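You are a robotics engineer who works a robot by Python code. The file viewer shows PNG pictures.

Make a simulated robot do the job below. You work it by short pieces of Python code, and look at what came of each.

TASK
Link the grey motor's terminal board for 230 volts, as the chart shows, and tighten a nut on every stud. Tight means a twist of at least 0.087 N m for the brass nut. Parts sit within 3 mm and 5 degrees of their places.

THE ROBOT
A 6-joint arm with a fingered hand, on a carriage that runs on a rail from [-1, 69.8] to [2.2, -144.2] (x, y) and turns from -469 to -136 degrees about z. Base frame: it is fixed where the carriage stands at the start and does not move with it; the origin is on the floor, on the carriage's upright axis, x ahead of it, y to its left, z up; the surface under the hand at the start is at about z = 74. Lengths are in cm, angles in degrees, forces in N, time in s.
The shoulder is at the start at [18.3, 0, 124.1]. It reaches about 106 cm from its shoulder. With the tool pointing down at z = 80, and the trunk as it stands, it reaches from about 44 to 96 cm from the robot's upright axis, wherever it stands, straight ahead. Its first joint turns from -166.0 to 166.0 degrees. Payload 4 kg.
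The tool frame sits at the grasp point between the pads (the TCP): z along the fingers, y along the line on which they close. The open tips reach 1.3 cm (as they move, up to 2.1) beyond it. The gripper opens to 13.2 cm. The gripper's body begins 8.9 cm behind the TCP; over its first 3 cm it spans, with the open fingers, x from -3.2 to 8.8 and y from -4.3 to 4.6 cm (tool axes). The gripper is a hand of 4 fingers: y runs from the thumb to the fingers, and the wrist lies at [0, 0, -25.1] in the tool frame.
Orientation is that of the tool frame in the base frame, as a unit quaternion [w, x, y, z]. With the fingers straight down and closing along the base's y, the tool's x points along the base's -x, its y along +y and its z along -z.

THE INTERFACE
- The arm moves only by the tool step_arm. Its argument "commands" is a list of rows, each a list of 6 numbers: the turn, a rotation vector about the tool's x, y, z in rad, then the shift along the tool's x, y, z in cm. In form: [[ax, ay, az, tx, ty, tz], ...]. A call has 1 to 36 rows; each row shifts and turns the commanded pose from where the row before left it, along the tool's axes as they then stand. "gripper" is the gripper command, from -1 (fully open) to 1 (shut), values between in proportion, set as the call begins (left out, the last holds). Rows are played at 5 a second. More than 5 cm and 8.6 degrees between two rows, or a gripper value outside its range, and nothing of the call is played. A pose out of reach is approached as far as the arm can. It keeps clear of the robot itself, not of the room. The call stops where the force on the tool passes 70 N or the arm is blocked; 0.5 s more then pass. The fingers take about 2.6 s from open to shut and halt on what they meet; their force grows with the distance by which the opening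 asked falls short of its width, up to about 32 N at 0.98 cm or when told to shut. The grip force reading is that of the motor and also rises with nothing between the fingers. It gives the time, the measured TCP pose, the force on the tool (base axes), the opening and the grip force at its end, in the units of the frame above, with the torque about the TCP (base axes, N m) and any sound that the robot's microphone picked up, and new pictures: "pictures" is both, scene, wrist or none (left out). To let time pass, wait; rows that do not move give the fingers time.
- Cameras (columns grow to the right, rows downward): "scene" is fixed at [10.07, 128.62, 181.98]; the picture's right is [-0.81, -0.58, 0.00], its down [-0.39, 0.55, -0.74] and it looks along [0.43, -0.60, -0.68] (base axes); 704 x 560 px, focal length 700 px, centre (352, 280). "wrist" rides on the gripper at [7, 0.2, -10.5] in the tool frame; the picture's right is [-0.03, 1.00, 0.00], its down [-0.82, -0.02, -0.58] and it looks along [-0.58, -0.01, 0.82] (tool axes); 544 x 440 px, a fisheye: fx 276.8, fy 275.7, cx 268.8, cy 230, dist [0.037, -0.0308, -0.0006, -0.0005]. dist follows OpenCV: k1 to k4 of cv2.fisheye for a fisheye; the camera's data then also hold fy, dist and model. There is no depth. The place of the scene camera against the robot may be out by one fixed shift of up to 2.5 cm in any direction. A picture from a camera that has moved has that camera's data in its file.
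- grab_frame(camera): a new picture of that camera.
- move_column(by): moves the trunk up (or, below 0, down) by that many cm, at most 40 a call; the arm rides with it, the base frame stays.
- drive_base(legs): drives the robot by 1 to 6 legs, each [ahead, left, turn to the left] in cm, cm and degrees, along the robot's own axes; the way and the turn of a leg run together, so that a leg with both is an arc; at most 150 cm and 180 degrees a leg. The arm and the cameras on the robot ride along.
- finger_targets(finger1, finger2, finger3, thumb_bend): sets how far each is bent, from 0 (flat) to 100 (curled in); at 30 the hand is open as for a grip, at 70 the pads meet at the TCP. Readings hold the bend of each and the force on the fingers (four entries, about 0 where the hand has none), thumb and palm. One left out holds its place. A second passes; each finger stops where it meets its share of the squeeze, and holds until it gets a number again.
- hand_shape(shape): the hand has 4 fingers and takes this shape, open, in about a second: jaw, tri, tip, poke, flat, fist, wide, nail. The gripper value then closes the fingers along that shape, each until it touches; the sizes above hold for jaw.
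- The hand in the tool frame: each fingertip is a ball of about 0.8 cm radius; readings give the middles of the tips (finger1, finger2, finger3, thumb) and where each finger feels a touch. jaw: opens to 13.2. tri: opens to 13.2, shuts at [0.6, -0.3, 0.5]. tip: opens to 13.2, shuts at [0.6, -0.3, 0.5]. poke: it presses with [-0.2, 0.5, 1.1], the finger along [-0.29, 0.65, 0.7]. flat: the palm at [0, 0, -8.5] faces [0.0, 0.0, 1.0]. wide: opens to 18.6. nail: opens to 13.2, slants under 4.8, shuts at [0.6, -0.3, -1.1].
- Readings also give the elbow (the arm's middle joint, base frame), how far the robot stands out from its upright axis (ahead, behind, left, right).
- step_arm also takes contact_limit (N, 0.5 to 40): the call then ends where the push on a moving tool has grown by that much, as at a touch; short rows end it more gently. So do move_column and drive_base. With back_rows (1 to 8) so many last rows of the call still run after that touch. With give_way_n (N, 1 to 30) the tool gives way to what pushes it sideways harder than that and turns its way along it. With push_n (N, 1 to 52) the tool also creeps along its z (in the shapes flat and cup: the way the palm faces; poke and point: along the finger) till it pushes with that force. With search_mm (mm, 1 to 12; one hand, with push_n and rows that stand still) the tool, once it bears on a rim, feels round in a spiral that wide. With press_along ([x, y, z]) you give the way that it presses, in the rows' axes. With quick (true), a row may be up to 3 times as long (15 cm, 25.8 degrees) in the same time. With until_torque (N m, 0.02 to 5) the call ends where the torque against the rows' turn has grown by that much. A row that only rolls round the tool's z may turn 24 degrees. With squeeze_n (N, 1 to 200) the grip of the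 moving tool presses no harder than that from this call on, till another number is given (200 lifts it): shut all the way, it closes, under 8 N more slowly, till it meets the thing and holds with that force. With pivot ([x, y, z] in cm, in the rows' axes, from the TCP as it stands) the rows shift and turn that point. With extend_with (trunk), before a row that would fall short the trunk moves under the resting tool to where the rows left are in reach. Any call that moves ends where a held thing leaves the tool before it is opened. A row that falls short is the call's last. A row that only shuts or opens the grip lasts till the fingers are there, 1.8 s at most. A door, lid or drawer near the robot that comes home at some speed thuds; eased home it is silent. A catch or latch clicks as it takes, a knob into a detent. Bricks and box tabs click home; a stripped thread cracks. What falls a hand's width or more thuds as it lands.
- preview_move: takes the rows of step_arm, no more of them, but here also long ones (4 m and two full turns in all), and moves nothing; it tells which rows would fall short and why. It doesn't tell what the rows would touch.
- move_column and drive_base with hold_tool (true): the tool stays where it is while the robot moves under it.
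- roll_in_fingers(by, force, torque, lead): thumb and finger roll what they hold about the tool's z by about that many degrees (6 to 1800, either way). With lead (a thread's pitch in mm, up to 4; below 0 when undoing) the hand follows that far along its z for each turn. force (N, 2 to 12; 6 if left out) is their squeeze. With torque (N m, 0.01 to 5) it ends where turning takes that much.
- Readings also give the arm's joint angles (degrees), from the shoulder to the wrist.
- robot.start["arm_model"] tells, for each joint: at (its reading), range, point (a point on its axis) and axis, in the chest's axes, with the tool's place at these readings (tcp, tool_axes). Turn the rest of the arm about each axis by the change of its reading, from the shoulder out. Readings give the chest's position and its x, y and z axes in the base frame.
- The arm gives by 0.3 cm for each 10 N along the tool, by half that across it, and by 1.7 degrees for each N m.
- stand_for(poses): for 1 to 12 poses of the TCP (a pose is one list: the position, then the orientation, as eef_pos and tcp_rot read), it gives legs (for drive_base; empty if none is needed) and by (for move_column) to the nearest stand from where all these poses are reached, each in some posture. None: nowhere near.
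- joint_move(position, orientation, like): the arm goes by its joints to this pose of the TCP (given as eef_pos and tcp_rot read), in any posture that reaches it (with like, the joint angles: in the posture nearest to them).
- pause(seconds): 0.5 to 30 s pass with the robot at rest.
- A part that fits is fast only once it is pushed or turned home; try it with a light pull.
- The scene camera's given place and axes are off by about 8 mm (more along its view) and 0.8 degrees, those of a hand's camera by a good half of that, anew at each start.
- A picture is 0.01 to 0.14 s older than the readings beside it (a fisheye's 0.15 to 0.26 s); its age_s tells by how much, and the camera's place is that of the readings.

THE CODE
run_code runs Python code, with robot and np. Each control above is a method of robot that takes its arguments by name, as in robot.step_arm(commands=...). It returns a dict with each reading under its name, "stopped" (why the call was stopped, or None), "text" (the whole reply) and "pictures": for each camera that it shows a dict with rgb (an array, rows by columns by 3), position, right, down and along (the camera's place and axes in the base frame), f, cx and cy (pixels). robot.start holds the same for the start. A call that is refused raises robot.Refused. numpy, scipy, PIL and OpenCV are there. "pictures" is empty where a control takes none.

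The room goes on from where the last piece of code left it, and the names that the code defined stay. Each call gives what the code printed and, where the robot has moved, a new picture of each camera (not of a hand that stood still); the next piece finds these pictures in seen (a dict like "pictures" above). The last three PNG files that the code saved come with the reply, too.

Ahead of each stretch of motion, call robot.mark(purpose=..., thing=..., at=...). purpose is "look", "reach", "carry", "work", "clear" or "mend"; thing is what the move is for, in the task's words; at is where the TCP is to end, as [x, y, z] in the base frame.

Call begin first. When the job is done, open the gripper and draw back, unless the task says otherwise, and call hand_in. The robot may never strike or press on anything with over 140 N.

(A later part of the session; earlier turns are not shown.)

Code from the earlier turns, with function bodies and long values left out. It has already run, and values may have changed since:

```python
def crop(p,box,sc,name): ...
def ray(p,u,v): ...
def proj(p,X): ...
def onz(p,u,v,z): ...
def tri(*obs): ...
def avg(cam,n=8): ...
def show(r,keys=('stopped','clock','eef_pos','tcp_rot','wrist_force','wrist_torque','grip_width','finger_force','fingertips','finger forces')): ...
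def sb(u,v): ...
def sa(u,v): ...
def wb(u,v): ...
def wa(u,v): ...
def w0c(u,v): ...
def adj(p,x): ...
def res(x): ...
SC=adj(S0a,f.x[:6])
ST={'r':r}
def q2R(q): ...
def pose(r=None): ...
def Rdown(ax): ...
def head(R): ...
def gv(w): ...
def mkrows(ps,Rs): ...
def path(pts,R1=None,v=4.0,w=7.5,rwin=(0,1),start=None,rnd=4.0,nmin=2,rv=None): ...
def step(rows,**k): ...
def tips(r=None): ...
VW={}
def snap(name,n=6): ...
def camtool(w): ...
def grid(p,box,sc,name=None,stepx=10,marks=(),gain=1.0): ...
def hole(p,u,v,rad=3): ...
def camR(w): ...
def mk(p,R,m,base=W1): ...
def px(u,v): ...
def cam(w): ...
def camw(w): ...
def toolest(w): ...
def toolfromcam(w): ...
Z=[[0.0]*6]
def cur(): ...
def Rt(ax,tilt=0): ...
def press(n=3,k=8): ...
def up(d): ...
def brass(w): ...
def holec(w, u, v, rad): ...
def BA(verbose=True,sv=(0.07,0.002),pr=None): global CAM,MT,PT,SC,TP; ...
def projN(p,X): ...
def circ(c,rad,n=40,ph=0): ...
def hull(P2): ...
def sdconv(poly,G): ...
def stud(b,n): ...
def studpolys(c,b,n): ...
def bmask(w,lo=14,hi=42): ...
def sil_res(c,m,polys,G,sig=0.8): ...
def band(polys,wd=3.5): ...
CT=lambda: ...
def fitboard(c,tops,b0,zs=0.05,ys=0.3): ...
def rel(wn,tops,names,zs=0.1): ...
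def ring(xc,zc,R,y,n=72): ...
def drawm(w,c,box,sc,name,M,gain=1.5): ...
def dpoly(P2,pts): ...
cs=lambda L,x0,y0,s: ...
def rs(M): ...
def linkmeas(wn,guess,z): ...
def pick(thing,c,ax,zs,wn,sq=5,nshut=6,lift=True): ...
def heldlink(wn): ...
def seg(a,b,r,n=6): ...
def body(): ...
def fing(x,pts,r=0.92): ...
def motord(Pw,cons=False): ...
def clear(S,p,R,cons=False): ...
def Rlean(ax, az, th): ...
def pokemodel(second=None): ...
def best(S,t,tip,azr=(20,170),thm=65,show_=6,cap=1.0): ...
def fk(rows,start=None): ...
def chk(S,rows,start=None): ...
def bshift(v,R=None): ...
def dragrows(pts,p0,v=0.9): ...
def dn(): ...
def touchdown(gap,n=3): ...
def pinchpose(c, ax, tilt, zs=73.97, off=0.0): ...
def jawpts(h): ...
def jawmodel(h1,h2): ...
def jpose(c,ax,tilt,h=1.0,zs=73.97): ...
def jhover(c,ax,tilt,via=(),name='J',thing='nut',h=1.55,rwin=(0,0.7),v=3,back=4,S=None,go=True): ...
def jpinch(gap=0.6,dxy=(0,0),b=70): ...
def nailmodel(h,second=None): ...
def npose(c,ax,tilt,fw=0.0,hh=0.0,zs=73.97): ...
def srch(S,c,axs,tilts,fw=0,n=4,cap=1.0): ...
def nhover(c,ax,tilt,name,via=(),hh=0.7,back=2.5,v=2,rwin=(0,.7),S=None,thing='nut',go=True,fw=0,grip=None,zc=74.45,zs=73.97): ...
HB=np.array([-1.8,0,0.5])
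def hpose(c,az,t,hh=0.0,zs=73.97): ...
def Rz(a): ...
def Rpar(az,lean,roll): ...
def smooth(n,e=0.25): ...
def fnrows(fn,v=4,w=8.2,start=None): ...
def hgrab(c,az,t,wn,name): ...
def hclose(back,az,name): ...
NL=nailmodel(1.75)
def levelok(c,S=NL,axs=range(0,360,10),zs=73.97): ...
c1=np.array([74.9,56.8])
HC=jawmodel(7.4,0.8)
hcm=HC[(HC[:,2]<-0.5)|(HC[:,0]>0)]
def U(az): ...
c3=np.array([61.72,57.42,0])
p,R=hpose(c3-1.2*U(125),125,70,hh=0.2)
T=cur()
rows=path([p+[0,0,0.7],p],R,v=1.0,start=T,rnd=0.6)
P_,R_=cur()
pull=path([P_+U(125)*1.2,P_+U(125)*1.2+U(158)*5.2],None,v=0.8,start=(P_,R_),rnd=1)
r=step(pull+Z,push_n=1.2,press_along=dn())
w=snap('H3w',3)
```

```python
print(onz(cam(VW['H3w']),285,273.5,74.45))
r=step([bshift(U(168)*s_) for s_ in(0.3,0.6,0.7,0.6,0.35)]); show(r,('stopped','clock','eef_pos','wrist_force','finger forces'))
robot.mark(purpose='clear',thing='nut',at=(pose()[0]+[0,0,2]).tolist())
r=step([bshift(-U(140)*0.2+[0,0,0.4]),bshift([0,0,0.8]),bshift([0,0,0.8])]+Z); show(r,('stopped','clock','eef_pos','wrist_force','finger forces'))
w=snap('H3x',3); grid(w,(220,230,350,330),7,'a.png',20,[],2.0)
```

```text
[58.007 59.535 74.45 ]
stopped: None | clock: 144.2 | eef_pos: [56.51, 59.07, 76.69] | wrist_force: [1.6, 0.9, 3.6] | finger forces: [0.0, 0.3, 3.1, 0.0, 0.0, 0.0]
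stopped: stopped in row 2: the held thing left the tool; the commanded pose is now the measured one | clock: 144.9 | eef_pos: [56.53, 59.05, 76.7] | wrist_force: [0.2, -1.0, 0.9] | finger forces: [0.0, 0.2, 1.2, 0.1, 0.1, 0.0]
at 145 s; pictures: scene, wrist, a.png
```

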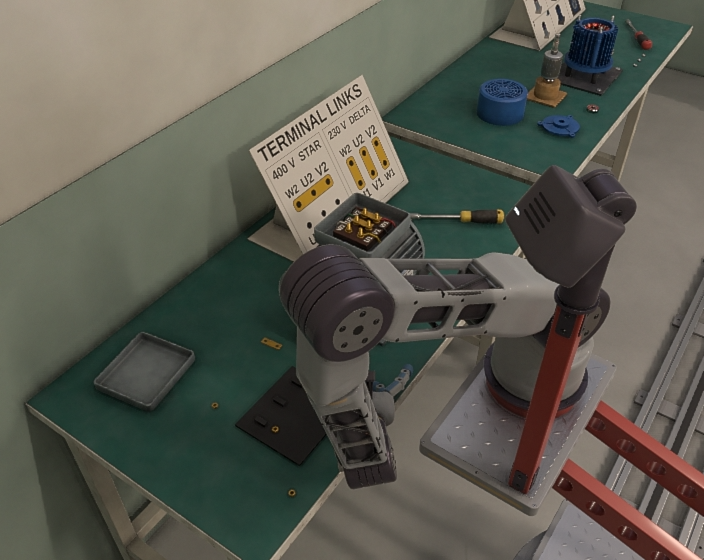

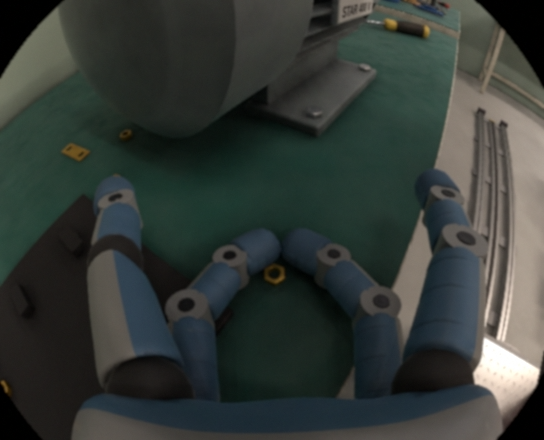

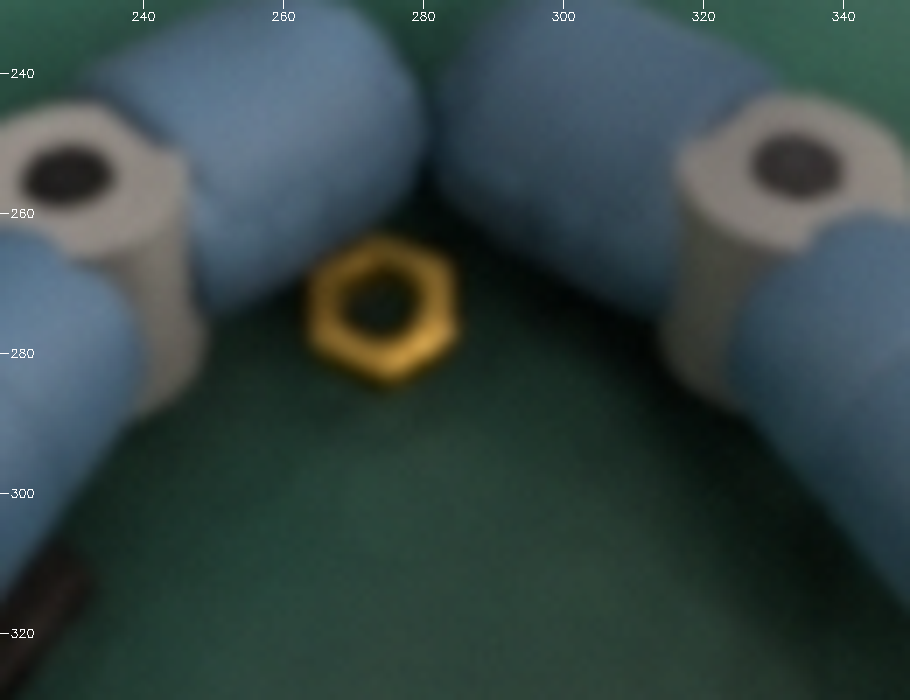

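```python
PT['n3']=onz(cam(VW['H3x']),274,273.3,74.45); print(PT['n3'],levelok(PT['n3']))
for a,b_ in [((343,163),(194,350)),((420,109),(152,405)),((450,172),(93,380))]: print('lid',tri((cam(VW['PK']),*a),(SC,*b_)))
def boxd(Pw,c,yaw,h):
    Q=np.abs(Rz(-yaw).apply(Pw-c))-h; return np.linalg.norm(np.maximum(Q,0),axis=1)+np.minimum(Q.max(1),0)
def envd(S,p,R):
    Pw=p+R.apply(S[:,:3]); r_=S[:,3]
    return dict(motor=(motord(Pw)-r_).min(),mat=(boxd(Pw,[63.93,71.73,74.0],0.9,[7.4,8.45,0.6])-r_).min(),ridge=min((boxd(Pw,[68.0,y,74.6],0.9,[1.5,0.6,0.8])-r_).min() for y in(66.6,71.7,76.8)),lid=(boxd(Pw,[93.3,81.0,74],9.5,[6.5,7.3,2.6])-r_).min())
def arm(p,R,sh):
    Wp=p+R.apply([0,0,-25.1]); d=Wp-sh; L=np.linalg.norm(d); a,b_=42.59,37.82
    if L>a+b_: return L,999
    al=np.arccos((a*a+L*L-b_*b_)/(2*a*L)); h=np.r_[d[:2]/np.linalg.norm(d[:2]),0]; el=np.arctan2(d[2],np.linalg.norm(d[:2]))+al
    E=sh+a*(h*np.cos(el)+np.array([0,0,np.sin(el)])); f_=(Wp-E)/b_
    return L,np.degrees(np.arccos(f_@R.apply([0,0,1])))
def vpose(c,az,t,hh=0.0,deep=1.15): return hpose(np.r_[c[:2],0]-deep*U(az),az,t,hh)
def report(nm,S,keys,shs,deep=1.15):
    K=np.array(keys,float); E=[];A=[]
    for u in np.linspace(0,len(K)-1,8*len(K)):
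        k=[np.interp(u,range(len(K)),K[:,j]) for j in range(4)]; p,R=vpose(k,k[2],k[3],deep=deep); E.append(envd(S,p,R)); A.append([arm(p,R,np.array(s_)) for s_ in shs])
    print(nm,{k:round(float(min(e[k] for e in E)),2) for k in E[0]},'L,j5 max',np.array(A).max(0).round(0).tolist())
HCC=jawmodel(0.8,0.8)
shs=[(29.1,48.1,104.2),(29,66,104.2),(32,66,94)]
for t in(60,65):
    report('n2 wide',HC,[(70.3,61,90,t),(71.3,61.5,85,t),(73.4,62.6,65,t),(74.5,66.5,65,t)],shs)
    report('n2 shut',HCC,[(70.3,61,60,t),(73.4,62.2,55,t),(74.5,66.5,65,t)],shs)
for t in(65,70,75):
    report('L2',HC,[(78.9,60.95,68,t),(83,67,68,t)],shs,1.6)
    report('n1',HC,[(74.9,56.8,50,t),(76.8,59.1,52,t),(78.5,65.4,68,t)],shs)
```

```text
[56.024 60.377 74.45 ] [(1.98, 10), (1.95, 20), (1.12, 30)]
lid (array([88.115, 72.974, 77.101]), [0.03, 0.03])
lid (array([85.641, 86.821, 76.603]), [0.31, 0.31])
lid (array([98.502, 89.227, 76.709]), [0.17, 0.17])
n2 wide {'motor': 0.88, 'mat': -0.19, 'ridge': 0.56, 'lid': 6.02} L,j5 max [[67.0, 96.0], [59.0, 82.0], [55.0, 86.0]]
n2 shut {'motor': -0.72, 'mat': -0.16, 'ridge': 0.56, 'lid': 6.02} L,j5 max [[67.0, 96.0], [59.0, 83.0], [55.0, 87.0]]
n2 wide {'motor': 0.98, 'mat': -0.28, 'ridge': 0.21, 'lid': 4.5} L,j5 max [[68.0, 102.0], [60.0, 87.0], [56.0, 90.0]]
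n2 shut {'motor': -0.49, 'mat': -0.24, 'ridge': 0.21, 'lid': 4.26} L,j5 max [[68.0, 102.0], [61.0, 88.0], [56.0, 91.0]]
L2 {'motor': 2.04, 'mat': 2.73, 'ridge': 3.97, 'lid': 0.95} L,j5 max [[75.0, 110.0], [67.0, 93.0], [63.0, 95.0]]
n1 {'motor': 0.39, 'mat': 2.28, 'ridge': 2.05, 'lid': 2.68} L,j5 max [[70.0, 104.0], [64.0, 92.0], [59.0, 94.0]]
L2 {'motor': 2.31, 'mat': 2.79, 'ridge': 3.96, 'lid': 0.05} L,j5 max [[76.0, 115.0], [68.0, 98.0], [63.0, 99.0]]
n1 {'motor': 0.46, 'mat': 2.02, 'ridge': 2.11, 'lid': 1.68} L,j5 max [[72.0, 109.0], [65.0, 97.0], [60.0, 98.0]]
L2 {'motor': 2.58, 'mat': 2.8, 'ridge': 3.92, 'lid': -0.89} L,j5 max [[77.0, 121.0], [70.0, 102.0], [64.0, 103.0]]
n1 {'motor': 0.54, 'mat': 1.79, 'ridge': 2.16, 'lid': -0.09} L,j5 max [[73.0, 114.0], [66.0, 101.0], [61.0, 103.0]]
at 145 s; pictures: none, as the robot has not moved
```

```python
for keys in ([(70.3,61,88,64),(71.7,61.5,80,64),(73.6,62.3,66,64),(75.0,64.0,64,64),(75.3,66.6,66,64)],
             [(70.3,61,86,64),(72.0,61.5,76,64),(74.2,62.3,62,64),(75.4,64.0,62,64),(75.6,66.6,66,64)],
             [(70.3,61,90,64),(72.0,61.4,84,64),(74.2,62.2,72,64),(75.4,64.0,70,64),(75.6,66.6,70,64)]):
    for i in range(4): report('seg%d'%i,HC,keys[i:i+2],shs[:1])
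    print()
K2=[(70.3,61,87,64),(72.0,61.5,78,64),(74.2,62.3,66,64),(75.4,64.0,66,64),(75.6,66.6,68,64)]
p,R=vpose(K2[0],87,64,hh=0.9); T=cur()
rows=path([T[0]+[0.3,0,3.0],p+U(87)*3+[-1,0,2.0],p],R,v=2.5,start=T,rnd=2.5,rwin=(0.1,0.8))
E=[envd(HC,*x) for x in fk(rows,T)]; print({k:round(float(min(e[k] for e in E)),2) for k in E[0]},len(rows)); print(robot.preview_move(commands=rows)['text'].split('\n')[0])
```

```text
seg0 {'motor': 0.81, 'mat': 0.42, 'ridge': 0.75, 'lid': 9.84} L,j5 max [[60.0, 86.0]]
seg1 {'motor': 0.89, 'mat': -0.09, 'ridge': 0.37, 'lid': 5.78} L,j5 max [[65.0, 95.0]]
seg2 {'motor': 1.12, 'mat': -0.13, 'ridge': 0.81, 'lid': 4.71} L,j5 max [[67.0, 99.0]]
seg3 {'motor': 2.6, 'mat': 0.61, 'ridge': 1.79, 'lid': 4.61} L,j5 max [[69.0, 101.0]]

seg0 {'motor': 0.52, 'mat': 0.36, 'ridge': 0.66, 'lid': 8.73} L,j5 max [[61.0, 88.0]]
seg1 {'motor': 0.65, 'mat': -0.02, 'ridge': 0.44, 'lid': 4.96} L,j5 max [[66.0, 98.0]]
seg2 {'motor': 1.24, 'mat': 0.08, 'ridge': 1.54, 'lid': 4.37} L,j5 max [[68.0, 101.0]]
seg3 {'motor': 2.64, 'mat': 0.99, 'ridge': 1.79, 'lid': 4.37} L,j5 max [[69.0, 101.0]]

seg0 {'motor': 1.08, 'mat': 0.56, 'ridge': 0.95, 'lid': 10.55} L,j5 max [[59.0, 84.0]]
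seg1 {'motor': 1.46, 'mat': 0.04, 'ridge': 0.6, 'lid': 6.37} L,j5 max [[64.0, 93.0]]
seg2 {'motor': 2.14, 'mat': 0.04, 'ridge': 1.01, 'lid': 5.23} L,j5 max [[66.0, 97.0]]
seg3 {'motor': 3.6, 'mat': 0.83, 'ridge': 1.79, 'lid': 4.93} L,j5 max [[68.0, 99.0]]

{'motor': 0.36, 'mat': 0.9, 'ridge': 2.08, 'lid': 13.23} 10
every row is in reach
at 145 s; pictures: scene, wrist
```

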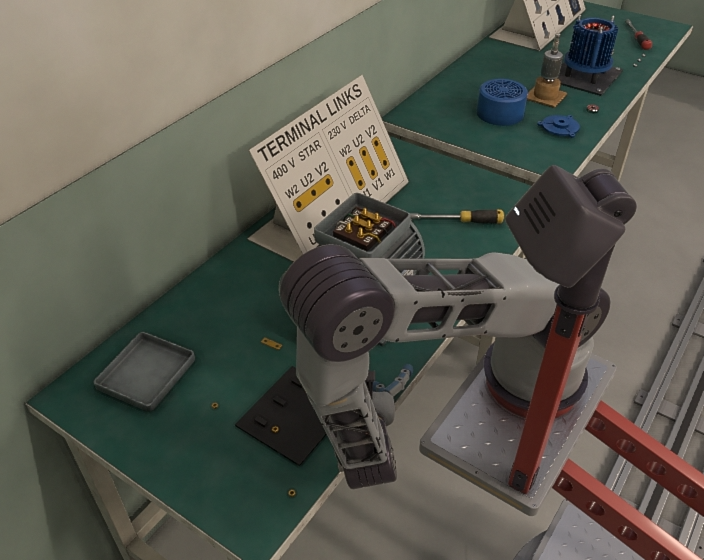

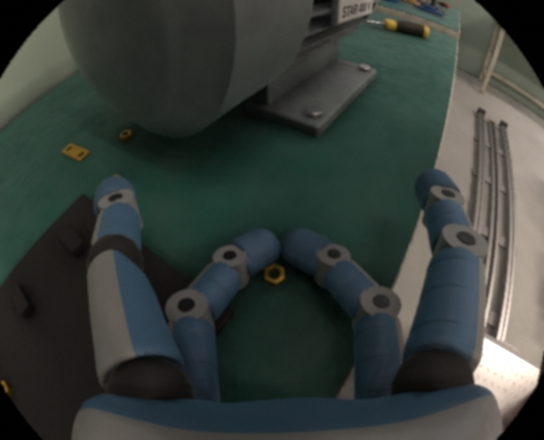

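```python
def follow(rows,T,tail=0,**k):
    L=fk(rows,T); r=step(rows+Z*tail,**k)
    for _ in range(5):
        if not(r['stopped'] and 'held thing' in r['stopped']): break
        p,R=cur(); d=[np.linalg.norm((p-q)[:2] if 'push_n' in k else p-q)+2*(R.inv()*Q).magnitude() for q,Q in L]; i=min(int(np.argmin(d))+1,len(L)-1)
        print('  resumed at',i,len(L)); rest=L[i:]
        if 'push_n' in k: dz=p[2]-L[i-1][0][2]; rest=[(q+[0,0,dz],Q) for q,Q in rest]
        rr=mkrows([p]+[q for q,_ in rest],[R]+[Q for _,Q in rest])
        r=step(rr+Z*tail,**k)
    return r
def envchk(S,rows,T):
    E=[envd(S,*x) for x in fk(rows,T)]; print({k:round(float(min(e[k] for e in E)),2) for k in E[0]},len(rows))
    t=robot.preview_move(commands=rows)['text']; print(t.split('\n')[0]); return 'every row' in t
K2=[(70.3,61,90,64),(72.0,61.4,84,64),(74.2,62.2,72,64),(75.4,64.0,70,64),(75.6,66.6,70,64)]
p,R=vpose(K2[0],90,64,hh=0.9); T=cur()
rows=path([T[0]+[0.2,-0.1,2.5],T[0]+[4,5,3],p+U(90)*4+[-1,0,1.5],p],R,v=2.5,start=T,rnd=2.5,rwin=(0.12,0.8))
if envchk(HC,rows,T):
    robot.mark(purpose='reach',thing='nut',at=p.tolist())
    r=follow(rows,T,tail=2); show(r,('stopped','clock','eef_pos','wrist_force','joint angles')); print(p)
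    w=snap('H2a',3); T=toolfromcam(w); grid(w,(200,210,360,330),6,'a.png',20,[proj(cam(w),PT['n2']),proj(cam(w),np.r_[(T[0]+T[1].apply(HB))[:2]+1.15*U(90)[:2],74.45])],2.0)
```

```text
{'motor': 0.74, 'mat': 0.89, 'ridge': 1.74, 'lid': 13.83} 11
every row is in reach
stopped: None | clock: 147.6 | eef_pos: [70.45, 59.61, 77.43] | wrist_force: [0.6, -0.3, 0.0] | joint angles: [-39.5, 58.3, 0.0, 103.9, -45.7, 76.1, -104.0]
[70.3   59.51  77.569]
at 148 s; pictures: scene, wrist, a.png
```

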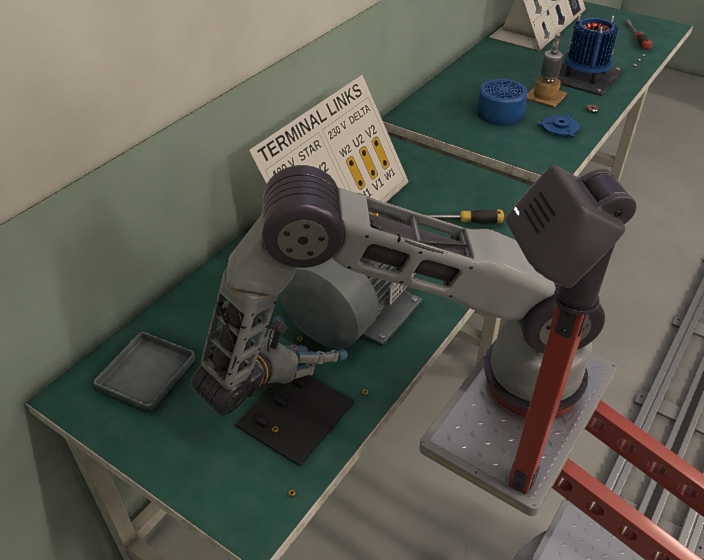

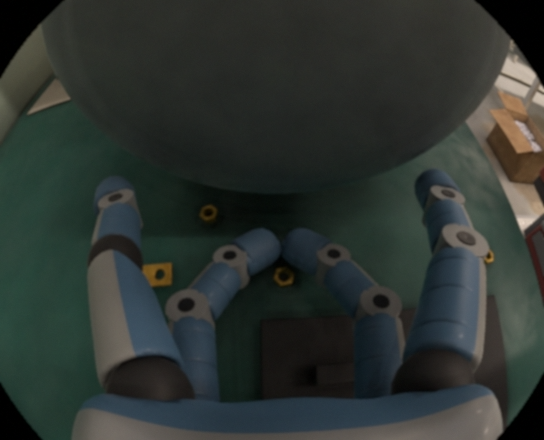

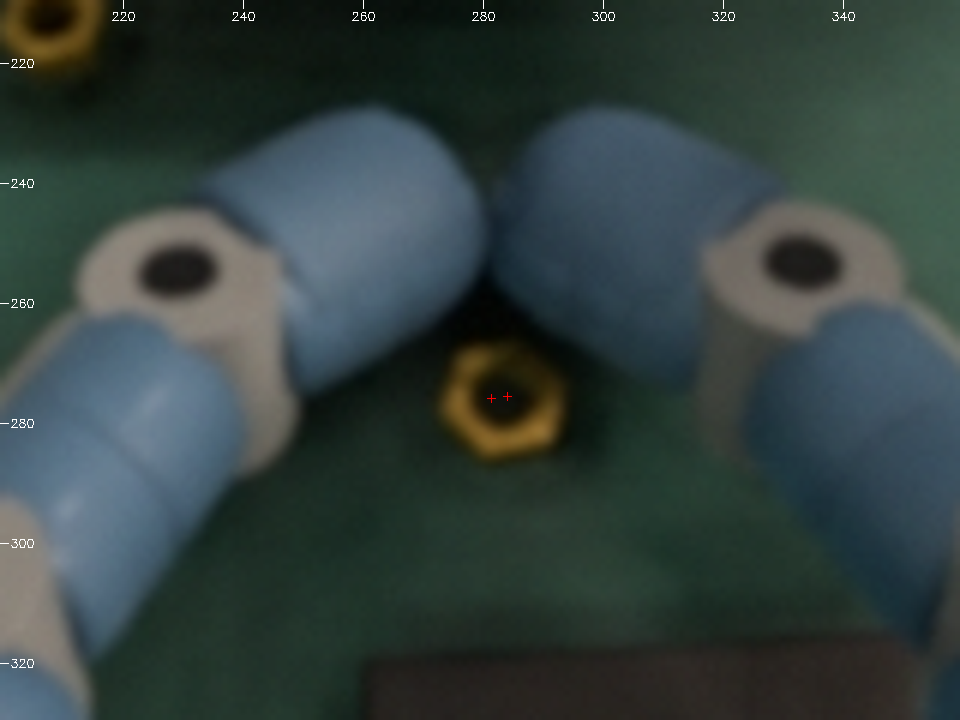

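```python
def vrows(keys,T,deep=1.15,v=0.7):
    K=np.array(keys,float); s_=np.r_[0,np.cumsum(np.linalg.norm(np.diff(K[:,:2],axis=0),axis=1))]; s_/=s_[-1]
    def fn(u):
        k=[np.interp(u,s_,K[:,j]) for j in range(4)]; p,R=vpose(k,k[2],k[3],deep=deep); return p+[0,0,dz],R
    dz=0; dz=T[0][2]-fn(0)[0][2]
    return fnrows(fn,v=v,w=4,start=T)
def vdown(gap=0.65,d=(0,0)):
    r=step([bshift([d[0],d[1],-gap*0.5]),bshift([0,0,-gap*0.5])]+[bshift([0,0,-0.1])]*6,contact_limit=3); show(r,('stopped','clock','eef_pos','wrist_force','finger forces','touch')); print(tips()[[1,2]])
vdown(0.6,(-0.15,0)); T=cur()
rows=vrows(K2[:3],T); print(len(rows))
robot.mark(purpose='carry',thing='nut',at=vpose(K2[-1],70,64)[0].tolist())
r=follow(rows,T,tail=1,push_n=1.2,press_along=dn()); show(r,('stopped','clock','eef_pos','wrist_force','finger forces','touch'))
w=snap('H2b',3); T=toolfromcam(w); grid(w,(200,210,360,330),6,'a.png',20,[],2.0)
```

```text
stopped: stopped in row 7: the force on the tool changed by as much as was asked; the commanded pose now lies on the row's line, as far along as the tool got | clock: 149.4 | eef_pos: [70.02, 59.44, 76.67] | wrist_force: [0.0, -0.2, 0.7] | finger forces: [0.0, 0.2, 0.6, 0.0, 0.0, 0.1] | touch: [None, None, [-2.35, -0.64, 1.4], None]
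[[69.292 59.732 74.877]
 [70.822 59.758 74.857]]
8
stopped: None | clock: 151.6 | eef_pos: [73.91, 60.94, 76.65] | wrist_force: [0.0, -0.7, 1.5] | finger forces: [0.1, 0.9, 0.0, 0.0, 0.0, 0.0] | touch: [None, [-2.5, 1.81, 0.24], None, None]
at 152 s; pictures: scene, wrist, a.png
```

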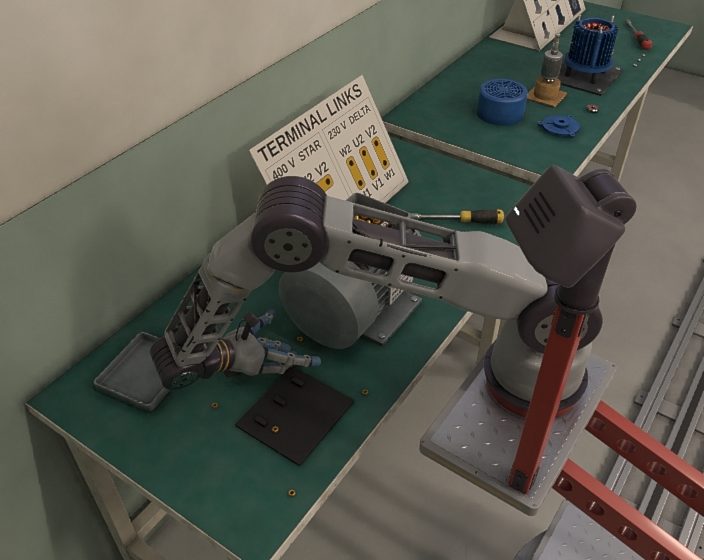

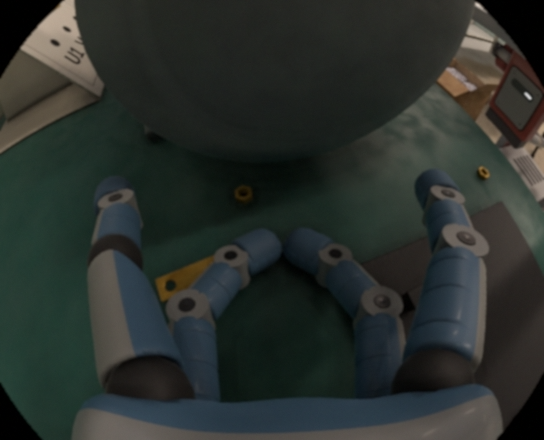

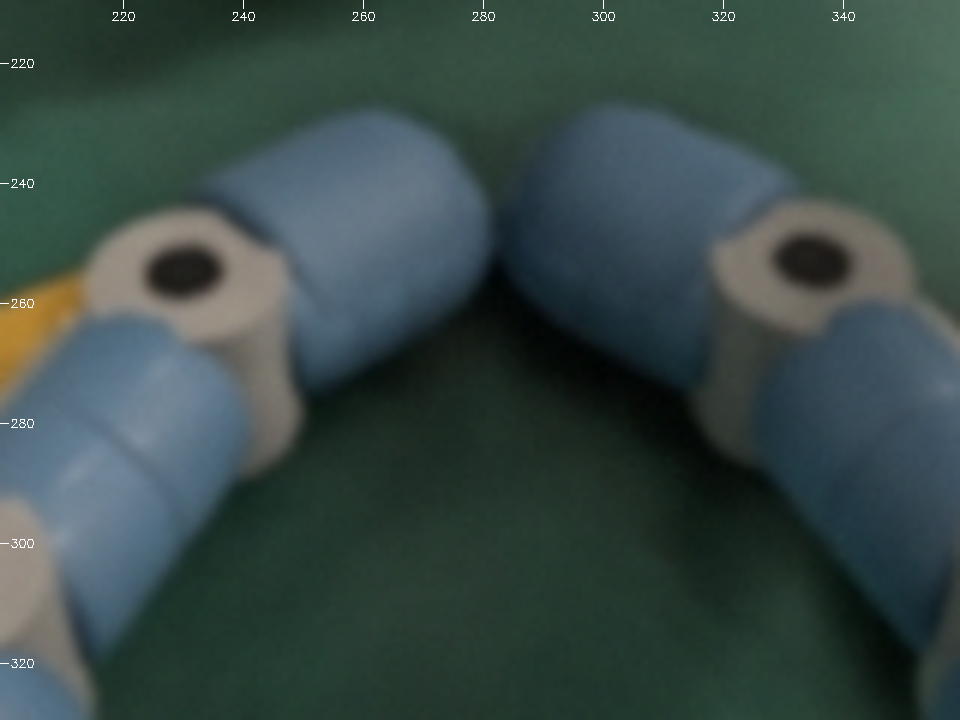

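```python
T=toolfromcam(VW['H2b']); q=T[0]+T[1].apply([-2.5,1.81,0.24]); print(q)
for az in(55,60,65): report('az%d'%az,HC,[(q[0],q[1],az,66),(q[0]+1.8,q[1]+1.4,az,66),(75.6,66.6,az,66)],shs[:1])
p,R=vpose(q,62,66,hh=0.9); T=cur()
rows=path([T[0]+[0,0,0.9],p],R,v=1.2,start=T,rnd=0.6,rwin=(0.2,1))
if envchk(HC,rows,T):
    robot.mark(purpose='mend',thing='nut',at=p.tolist())
    r=follow(rows,T,tail=2); show(r,('stopped','clock','eef_pos','wrist_force','joint angles')); print(p)
    w=snap('H2c',3); T=toolfromcam(w); grid(w,(200,210,360,330),6,'a.png',20,[proj(cam(w),np.r_[(T[0]+T[1].apply(HB))[:2]+1.15*U(62)[:2],74.45])],2.0)
```

```text
[72.408 62.309 74.32 ]
az55 {'motor': -0.67, 'mat': -0.38, 'ridge': 0.23, 'lid': 3.15} L,j5 max [[71.0, 109.0]]
az60 {'motor': -0.25, 'mat': -0.38, 'ridge': 0.1, 'lid': 3.34} L,j5 max [[70.0, 107.0]]
az65 {'motor': 0.18, 'mat': -0.36, 'ridge': 0.09, 'lid': 3.7} L,j5 max [[70.0, 104.0]]
{'motor': -0.68, 'mat': 0.68, 'ridge': 0.83, 'lid': 5.94} 3
every row is in reach
stopped: None | clock: 153.3 | eef_pos: [71.67, 61.26, 77.51] | wrist_force: [0.1, 0.2, -1.3] | joint angles: [-31.9, 65.5, 0.0, 83.6, -27.2, 93.1, -105.1]
[71.739 61.051 77.559]
at 153 s; pictures: scene, wrist, a.png
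```

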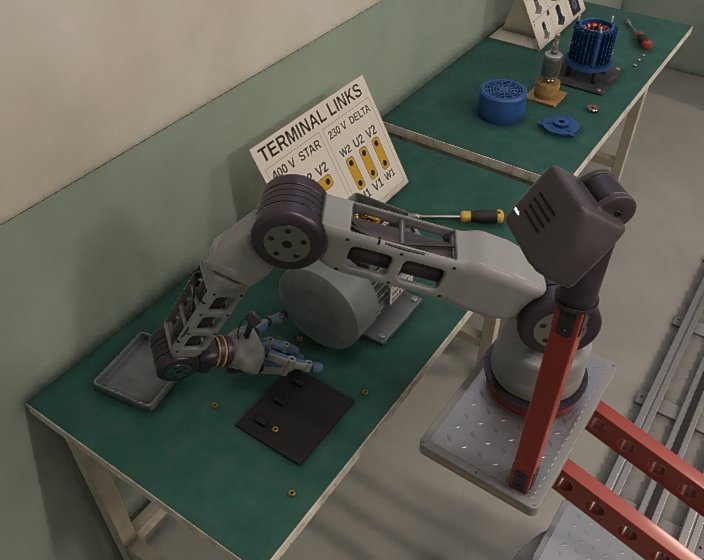

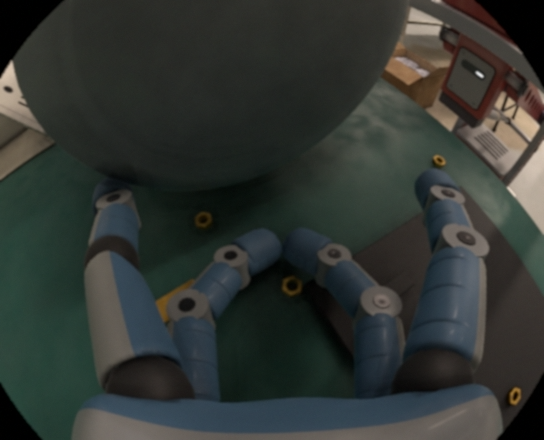

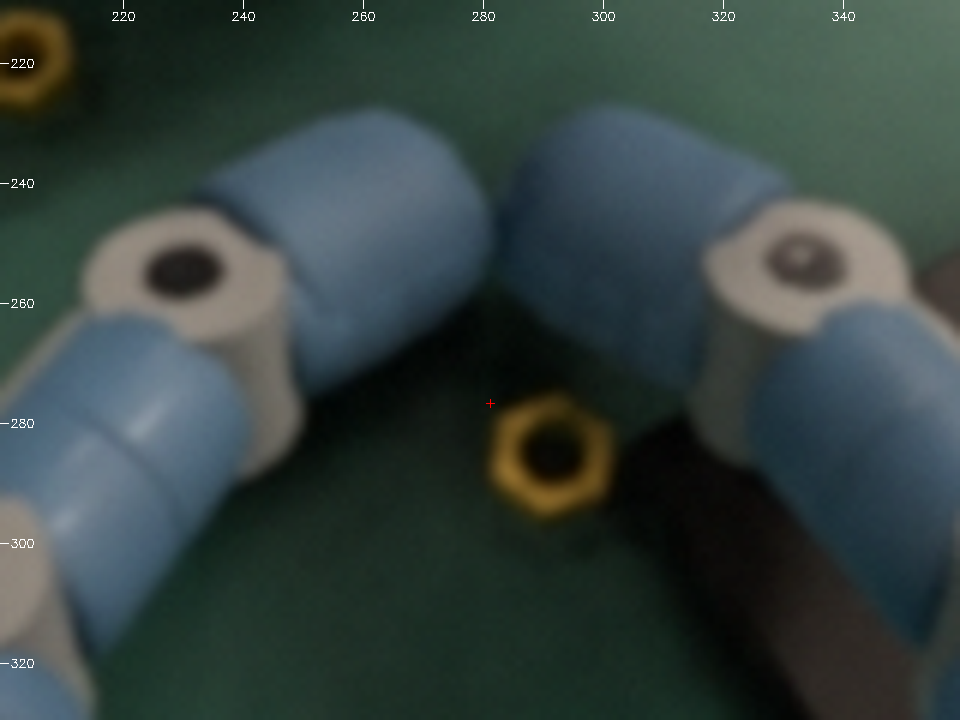

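```python
w=VW['H2c']; c2=onz(cam(w),291.3,285.2,74.45); print(c2,onz(cam(w),313.5,278,74.6),onz(cam(w),355,358,74.6))
def envchk(S,rows,T,lim=0.0):
    E=[envd(S,*x) for x in fk(rows,T)]; m={k:round(float(min(e[k] for e in E)),2) for k in E[0]}; print(m,len(rows))
    t=robot.preview_move(commands=rows)['text']; print(t.split('\n')[0]); return 'every row' in t and min(m.values())>=lim
r=robot.finger_targets(finger2=80); ST['r']=r; show(r,('clock','bend','fingertips','finger forces'))
w=snap('H2d',3); grid(w,(200,210,400,380),5,'a.png',20,[],2.0)
```

```text
[72.107 63.179 74.45 ] [70.891 63.456 74.6  ] [71.339 68.21  74.6  ]
clock: 154.4 | bend: [30.0, 72.0, 68.0, 31.0] | fingertips: [[1.82, 7.35, 0.64], [-1.89, 0.29, 0.3], [-1.83, -1.02, 0.59], [1.8, -8.13, 0.25]] | finger forces: [0.1, 0.0, 0.1, 0.0, 0.3, 0.1]
at 154 s; pictures: scene, wrist, a.png
```

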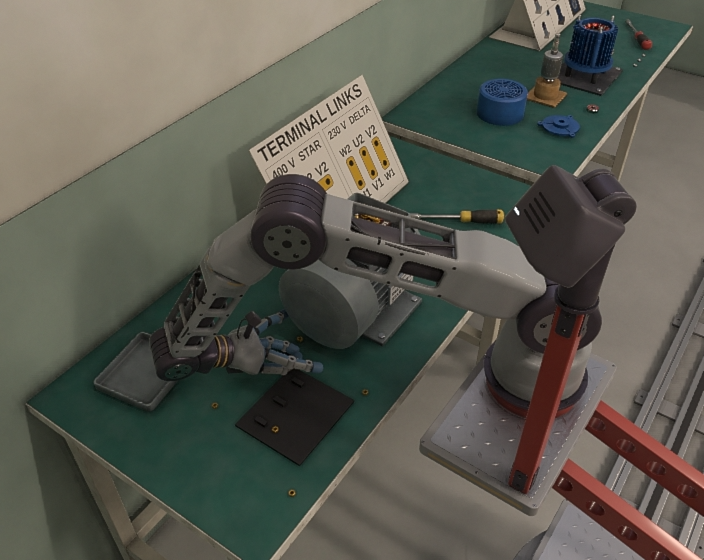

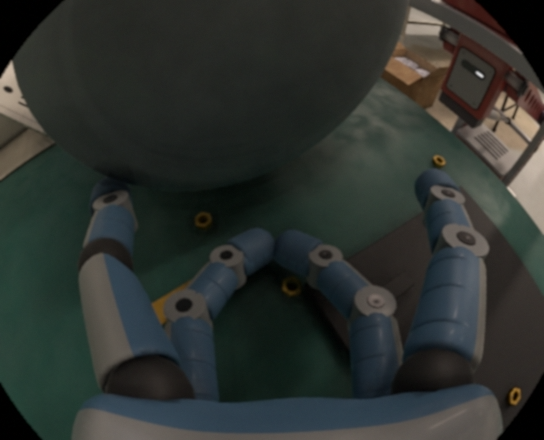

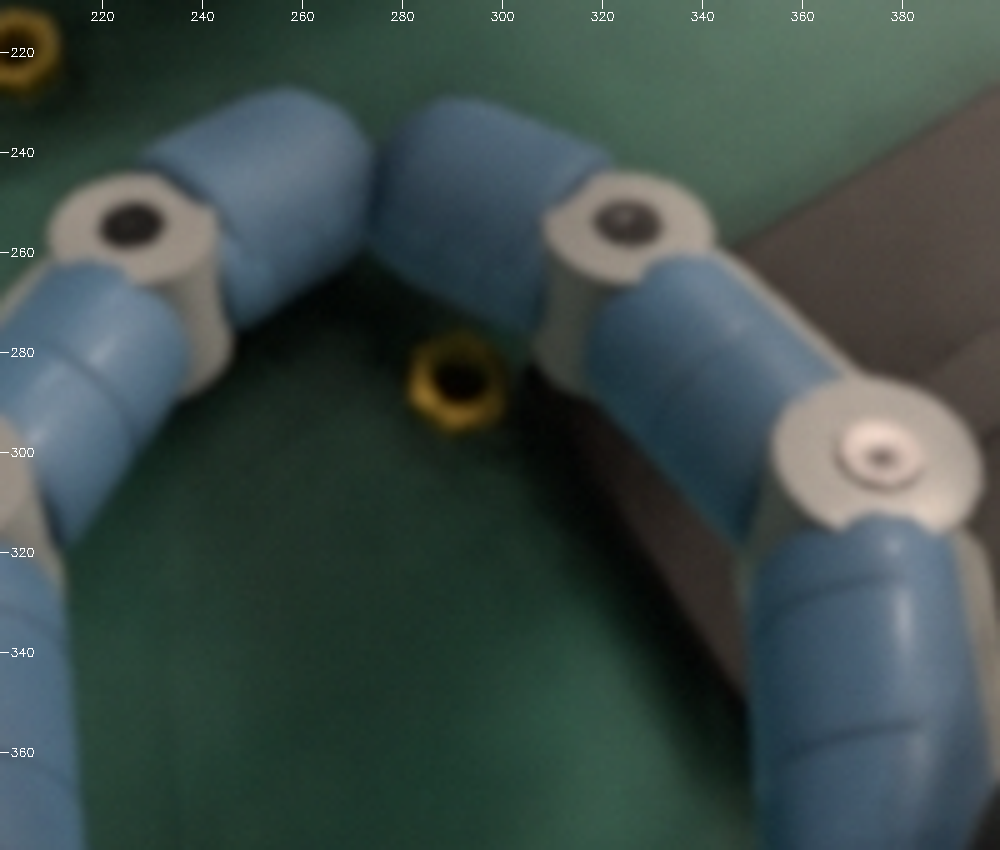

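```python
F3=np.array([-1.8,-2.1,0.5])
def ppose(tipxy,az,t,hh=0.0):
    R=Rt(az+180,-t); tt=np.radians(t); return np.r_[tipxy[0],tipxy[1],73.97+0.52*np.sin(tt)+0.9*np.cos(tt)+hh]-R.apply(F3),R
S=body()
for sg in(1,-1): S+=fing(1.8,[(sg*a,b) for a,b in jawpts(7.7)],0.85)
S+=fing(-1.8,[(-a,b) for a,b in jawpts(2.1)],0.75)+fing(-1.8,[(0.5,-2.9),(2.7,-1.95),(5.2,-4.45),(2.6,-8.7)],0.8)
HP=np.array(S)
for az in(70,75,80,85):
    print(az,[{k:round(float(v),2) for k,v in envd(HP,*ppose((72.25,y),az,66,hh)).items()} for y,hh in((61.7,0.8),(61.7,0),(65.5,0))])
```

```text
70 [{'motor': 0.62, 'mat': 1.21, 'ridge': 0.53, 'lid': 8.17}, {'motor': 0.94, 'mat': 0.41, 'ridge': -0.14, 'lid': 7.56}, {'motor': 4.09, 'mat': 0.1, 'ridge': 0.18, 'lid': 7.18}]
75 [{'motor': 1.09, 'mat': 1.21, 'ridge': 0.67, 'lid': 9.35}, {'motor': 1.39, 'mat': 0.41, 'ridge': -0.11, 'lid': 8.79}, {'motor': 4.56, 'mat': 0.1, 'ridge': 0.37, 'lid': 8.38}]
80 [{'motor': 1.56, 'mat': 1.21, 'ridge': 0.77, 'lid': 10.64}, {'motor': 1.86, 'mat': 0.41, 'ridge': 0.08, 'lid': 10.16}, {'motor': 5.03, 'mat': 0.1, 'ridge': 0.49, 'lid': 9.66}]
85 [{'motor': 2.02, 'mat': 1.21, 'ridge': 0.96, 'lid': 11.99}, {'motor': 2.32, 'mat': 0.41, 'ridge': 0.19, 'lid': 11.57}, {'motor': 5.5, 'mat': 0.1, 'ridge': 0.24, 'lid': 11.03}]
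at 154 s; pictures: none, as the robot has not moved
```

```python
PT['n2']=np.array([72.11,63.18,74.45])
NS=nailmodel(1.6); NS[(NS[:,2]>-1.7),3]=0.72
NS2=nailmodel(1.15); NS2[(NS2[:,2]>-1.7),3]=0.72
out=[]
for ax in range(0,360,5):
    for t in range(0,40,5):
        e=[envd(S_,*npose(PT['n2'],ax,t)) for S_ in(NS,NS2)]; m={k:min(x[k] for x in e) for k in e[0]}
        out.append((min(m['motor'],m['mat']+0.3,m['ridge']+0.2,0.6)-t*0.004,ax,t,m['motor'],m['mat'],m['ridge']))
out.sort(reverse=True); [print(np.round(x,2)) for x in out[:10]];
```

```text
[  0.3  120.    35.     0.57   0.14   2.65]
[  0.29 125.    35.     0.43   0.22   2.66]
[  0.28 120.    30.     0.4    0.14   3.  ]
[  0.26 115.    25.     0.43   0.06   2.83]
[  0.24 115.    30.     0.57   0.06   2.78]
[  0.22 115.    35.     0.75   0.06   2.66]
[  0.19 110.    20.     0.45  -0.03   2.66]
[  0.18 110.    15.     0.24  -0.04   2.72]
[  0.18 110.    25.     0.64  -0.02   2.61]
[  0.17 130.    35.     0.31   0.3    2.76]
at 154 s; pictures: none, as the robot has not moved
```

```python
KL=[(78.93,60.95,77,66),(79.8,63.5,75,66),(81.2,66.0,72,66)]
report('L2',HC,KL,shs[:1],1.6)
p,R=vpose(KL[0],77,66,hh=0.7,deep=1.6); T=cur()
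rows=path([T[0]+[1.0,1.3,0.3],p+U(77)*1.5+[-1,0,0.3],p],R,v=2,start=T,rnd=1.5,rwin=(0,0.7))
E=[round(float(envd(HC,*x)['motor']),2) for x in fk(rows,T)]; print(E)
if envchk(HC,rows,T,-0.6):
    robot.mark(purpose='reach',thing='link',at=p.tolist())
    r=follow(rows,T); show(r,('stopped','clock','eef_pos','wrist_force','joint angles')); print(p)
    r=robot.finger_targets(finger2=70,finger3=70); ST['r']=r; show(r,('clock','bend','fingertips','finger forces'))
    w=snap('HLa',3); T=toolfromcam(w); grid(w,(200,210,360,330),6,'a.png',20,[proj(cam(w),PT['L2a']),proj(cam(w),PT['L2b']),proj(cam(w),np.r_[(T[0]+T[1].apply(HB))[:2]+1.6*U(77)[:2],74.12])],2.0)
```

```text
L2 {'motor': 0.84, 'mat': 2.7, 'ridge': 3.65, 'lid': 1.13} L,j5 max [[72.0, 105.0]]
[0.34, 1.88, 3.27, 2.63, 1.54, 0.84]
{'motor': 0.34, 'mat': 0.56, 'ridge': 0.85, 'lid': 4.37} 6
every row is in reach
stopped: None | clock: 156.0 | eef_pos: [78.55, 58.96, 77.44] | wrist_force: [-0.2, -0.4, -0.4] | joint angles: [-31.1, 66.8, 0.0, 80.9, -40.7, 90.2, -112.5]
[78.508 59.123 77.359]
clock: 156.9 | bend: [30.0, 70.0, 70.0, 31.0] | fingertips: [[1.82, 7.35, 0.64], [-1.83, 0.85, 0.44], [-1.74, -0.75, 0.49], [1.8, -8.13, 0.25]] | finger forces: [0.0, 0.1, 0.0, 0.0, 0.0, 0.0]
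at 157 s; pictures: scene, wrist, a.png
```

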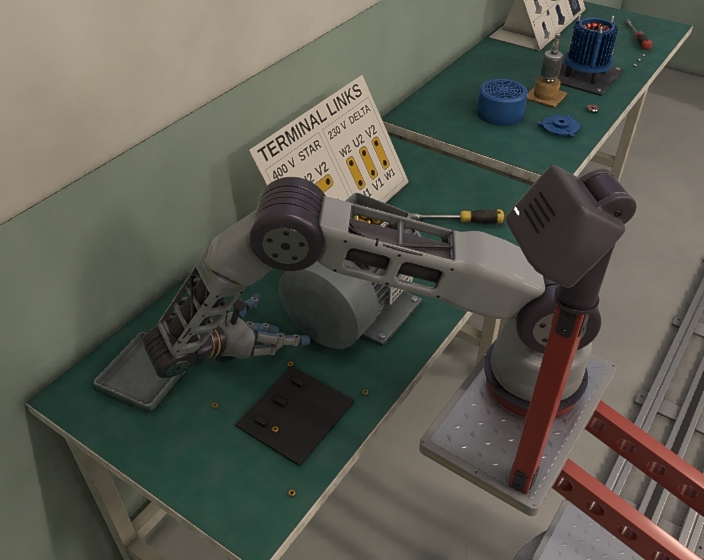

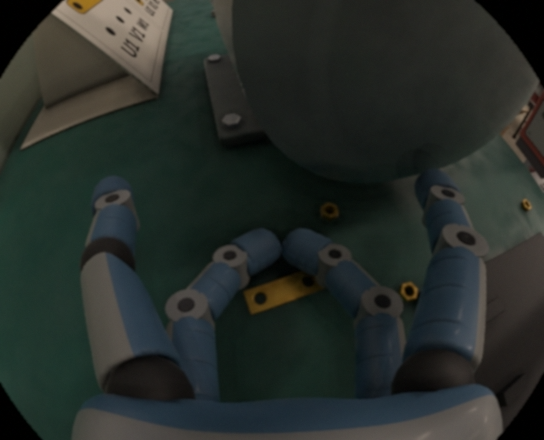

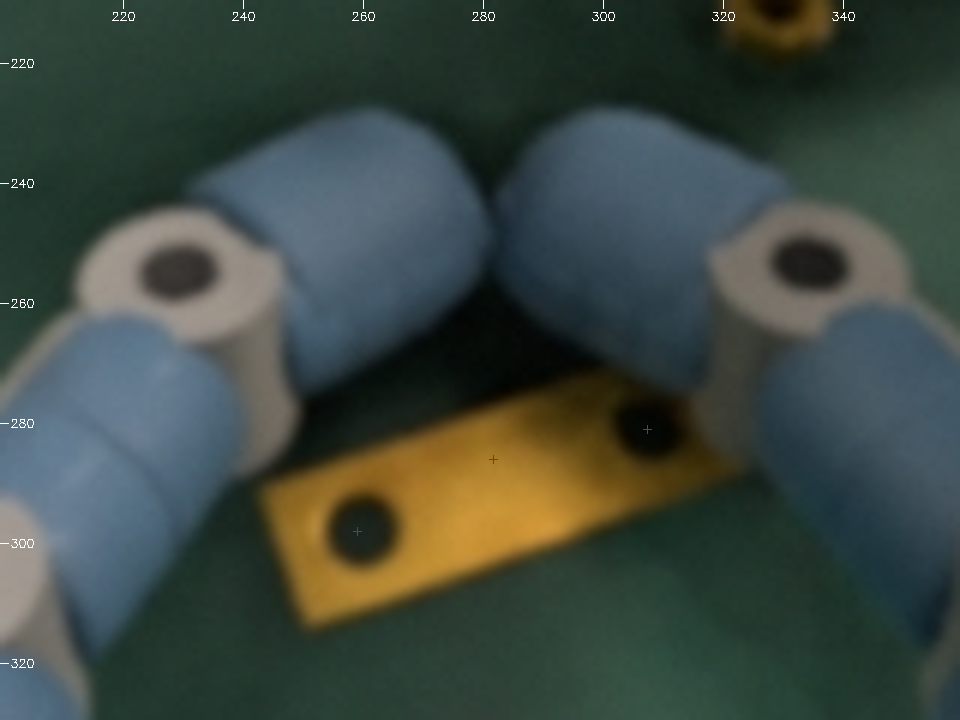

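```python
vdown(0.5,(0.0,0.15)); T=cur()
KL2=KL[:2]+[(81.3,66.6,72,66)]
rows=vrows(KL2,T,deep=1.6,v=0.8); print(len(rows))
robot.mark(purpose='carry',thing='link',at=vpose(KL2[-1],72,66,deep=1.6)[0].tolist())
r=follow(rows,T,tail=1,push_n=1.5,press_along=dn()); show(r,('stopped','clock','eef_pos','wrist_force','finger forces','touch','joint angles'))
w=snap('HLb',3); grid(w,(200,210,360,330),6,'a.png',20,[],2.0)
```

```text
stopped: stopped in row 7: the force on the tool changed by as much as was asked; the commanded pose now lies on the row's line, as far along as the tool got | clock: 158.8 | eef_pos: [78.6, 59.17, 76.75] | wrist_force: [-0.2, -0.3, 1.5] | finger forces: [0.0, 0.3, 0.6, 0.1, 0.0, 0.0] | touch: [None, None, [-2.27, -0.74, 1.46], None]
[[77.851 59.696 74.899]
 [79.388 59.243 74.96 ]]
10
stopped: None | clock: 161.3 | eef_pos: [80.86, 64.79, 76.81] | wrist_force: [0.2, -0.8, 3.1] | finger forces: [0.0, 3.4, 0.0, 0.0, 0.0, 0.1] | touch: [None, [-2.43, 0.66, 1.09], None, None] | joint angles: [-33.4, 74.0, 0.0, 63.7, -36.0, 100.4, -115.4]
at 161 s; pictures: scene, wrist, a.png
```

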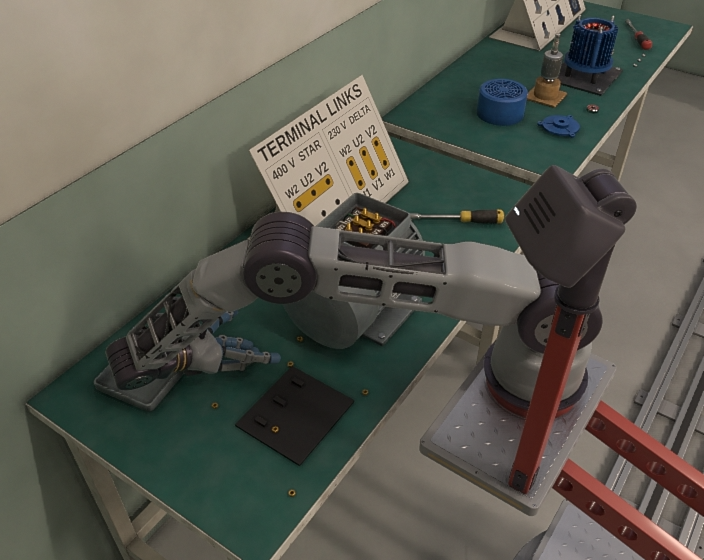

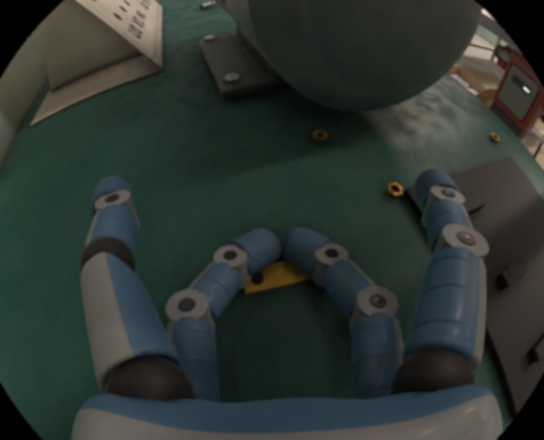

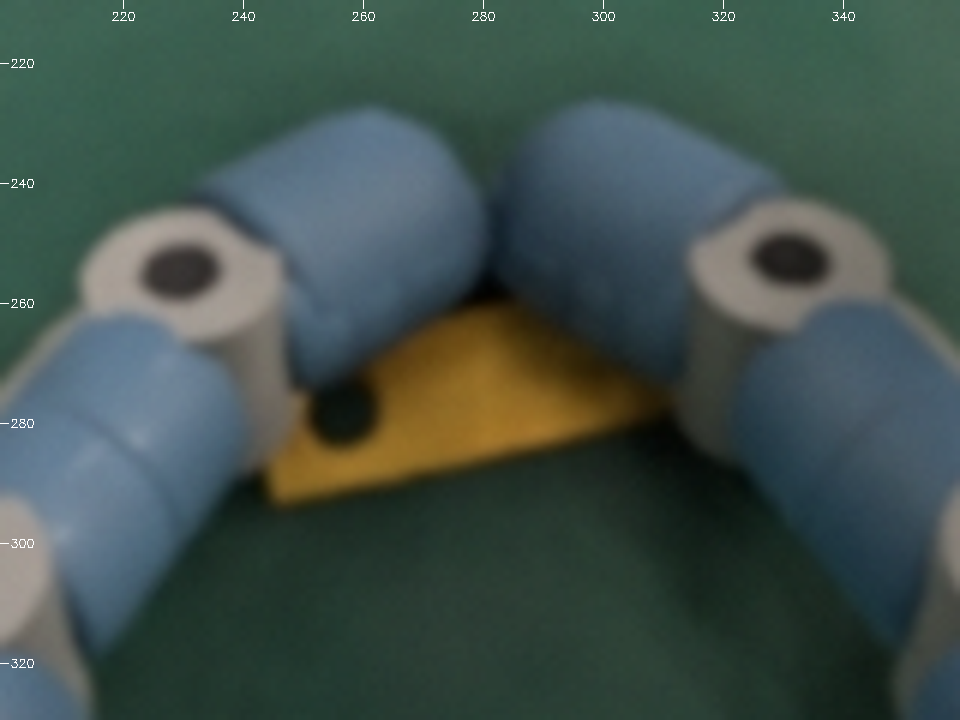

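```python
c1=onz(cam(VW['H2c']),204,219.5,74.45); print(c1,PT['n1'])
for az in(45,48,51,54):
    for t in(68,72): print(az,t,[round(float(envd(HC,*vpose(PT['n1'],az,t,hh,1.1))['motor']),2) for hh in(0.7,0)],np.round(arm(*vpose(PT['n1'],az,t,0,1.1),np.array(shs[0]))))
p,R=vpose(PT['n1'],49,70,hh=0.7,deep=1.1); T=cur()
rows=path([T[0]+[-0.3,-0.4,1.2],p+U(49)*4+[0,0,0.4],p+U(49)*1.5,p],R,v=1.8,start=T,rnd=1.5,rwin=(0.1,0.65))
if envchk(HC,rows,T,0.05):
    robot.mark(purpose='reach',thing='nut',at=p.tolist())
    r=follow(rows,T,tail=2,contact_limit=6); show(r,('stopped','clock','eef_pos','wrist_force','finger forces','joint angles')); print(p)
    w=snap('H1a',3); T=toolfromcam(w); grid(w,(200,210,360,330),6,'a.png',20,[proj(cam(w),PT['n1']),proj(cam(w),np.r_[(T[0]+T[1].apply(HB))[:2]+1.1*U(49)[:2],74.45])],2.2)
```

```text
[74.677 56.951 74.45 ] [74.899 56.789 74.4  ]
45 68 [-0.18, 0.32] [ 68. 106.]
45 72 [-0.14, 0.43] [ 69. 110.]
48 68 [-0.19, 0.47] [ 68. 104.]
48 72 [-0.15, 0.51] [ 69. 109.]
51 68 [-0.19, 0.44] [ 67. 103.]
51 72 [-0.15, 0.5] [ 69. 107.]
54 68 [-0.19, 0.4] [ 67. 102.]
54 72 [-0.14, 0.47] [ 68. 106.]
{'motor': -0.17, 'mat': 2.55, 'ridge': 3.92, 'lid': 1.62} 9
every row is in reach
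at 161 s; pictures: scene, wrist
```

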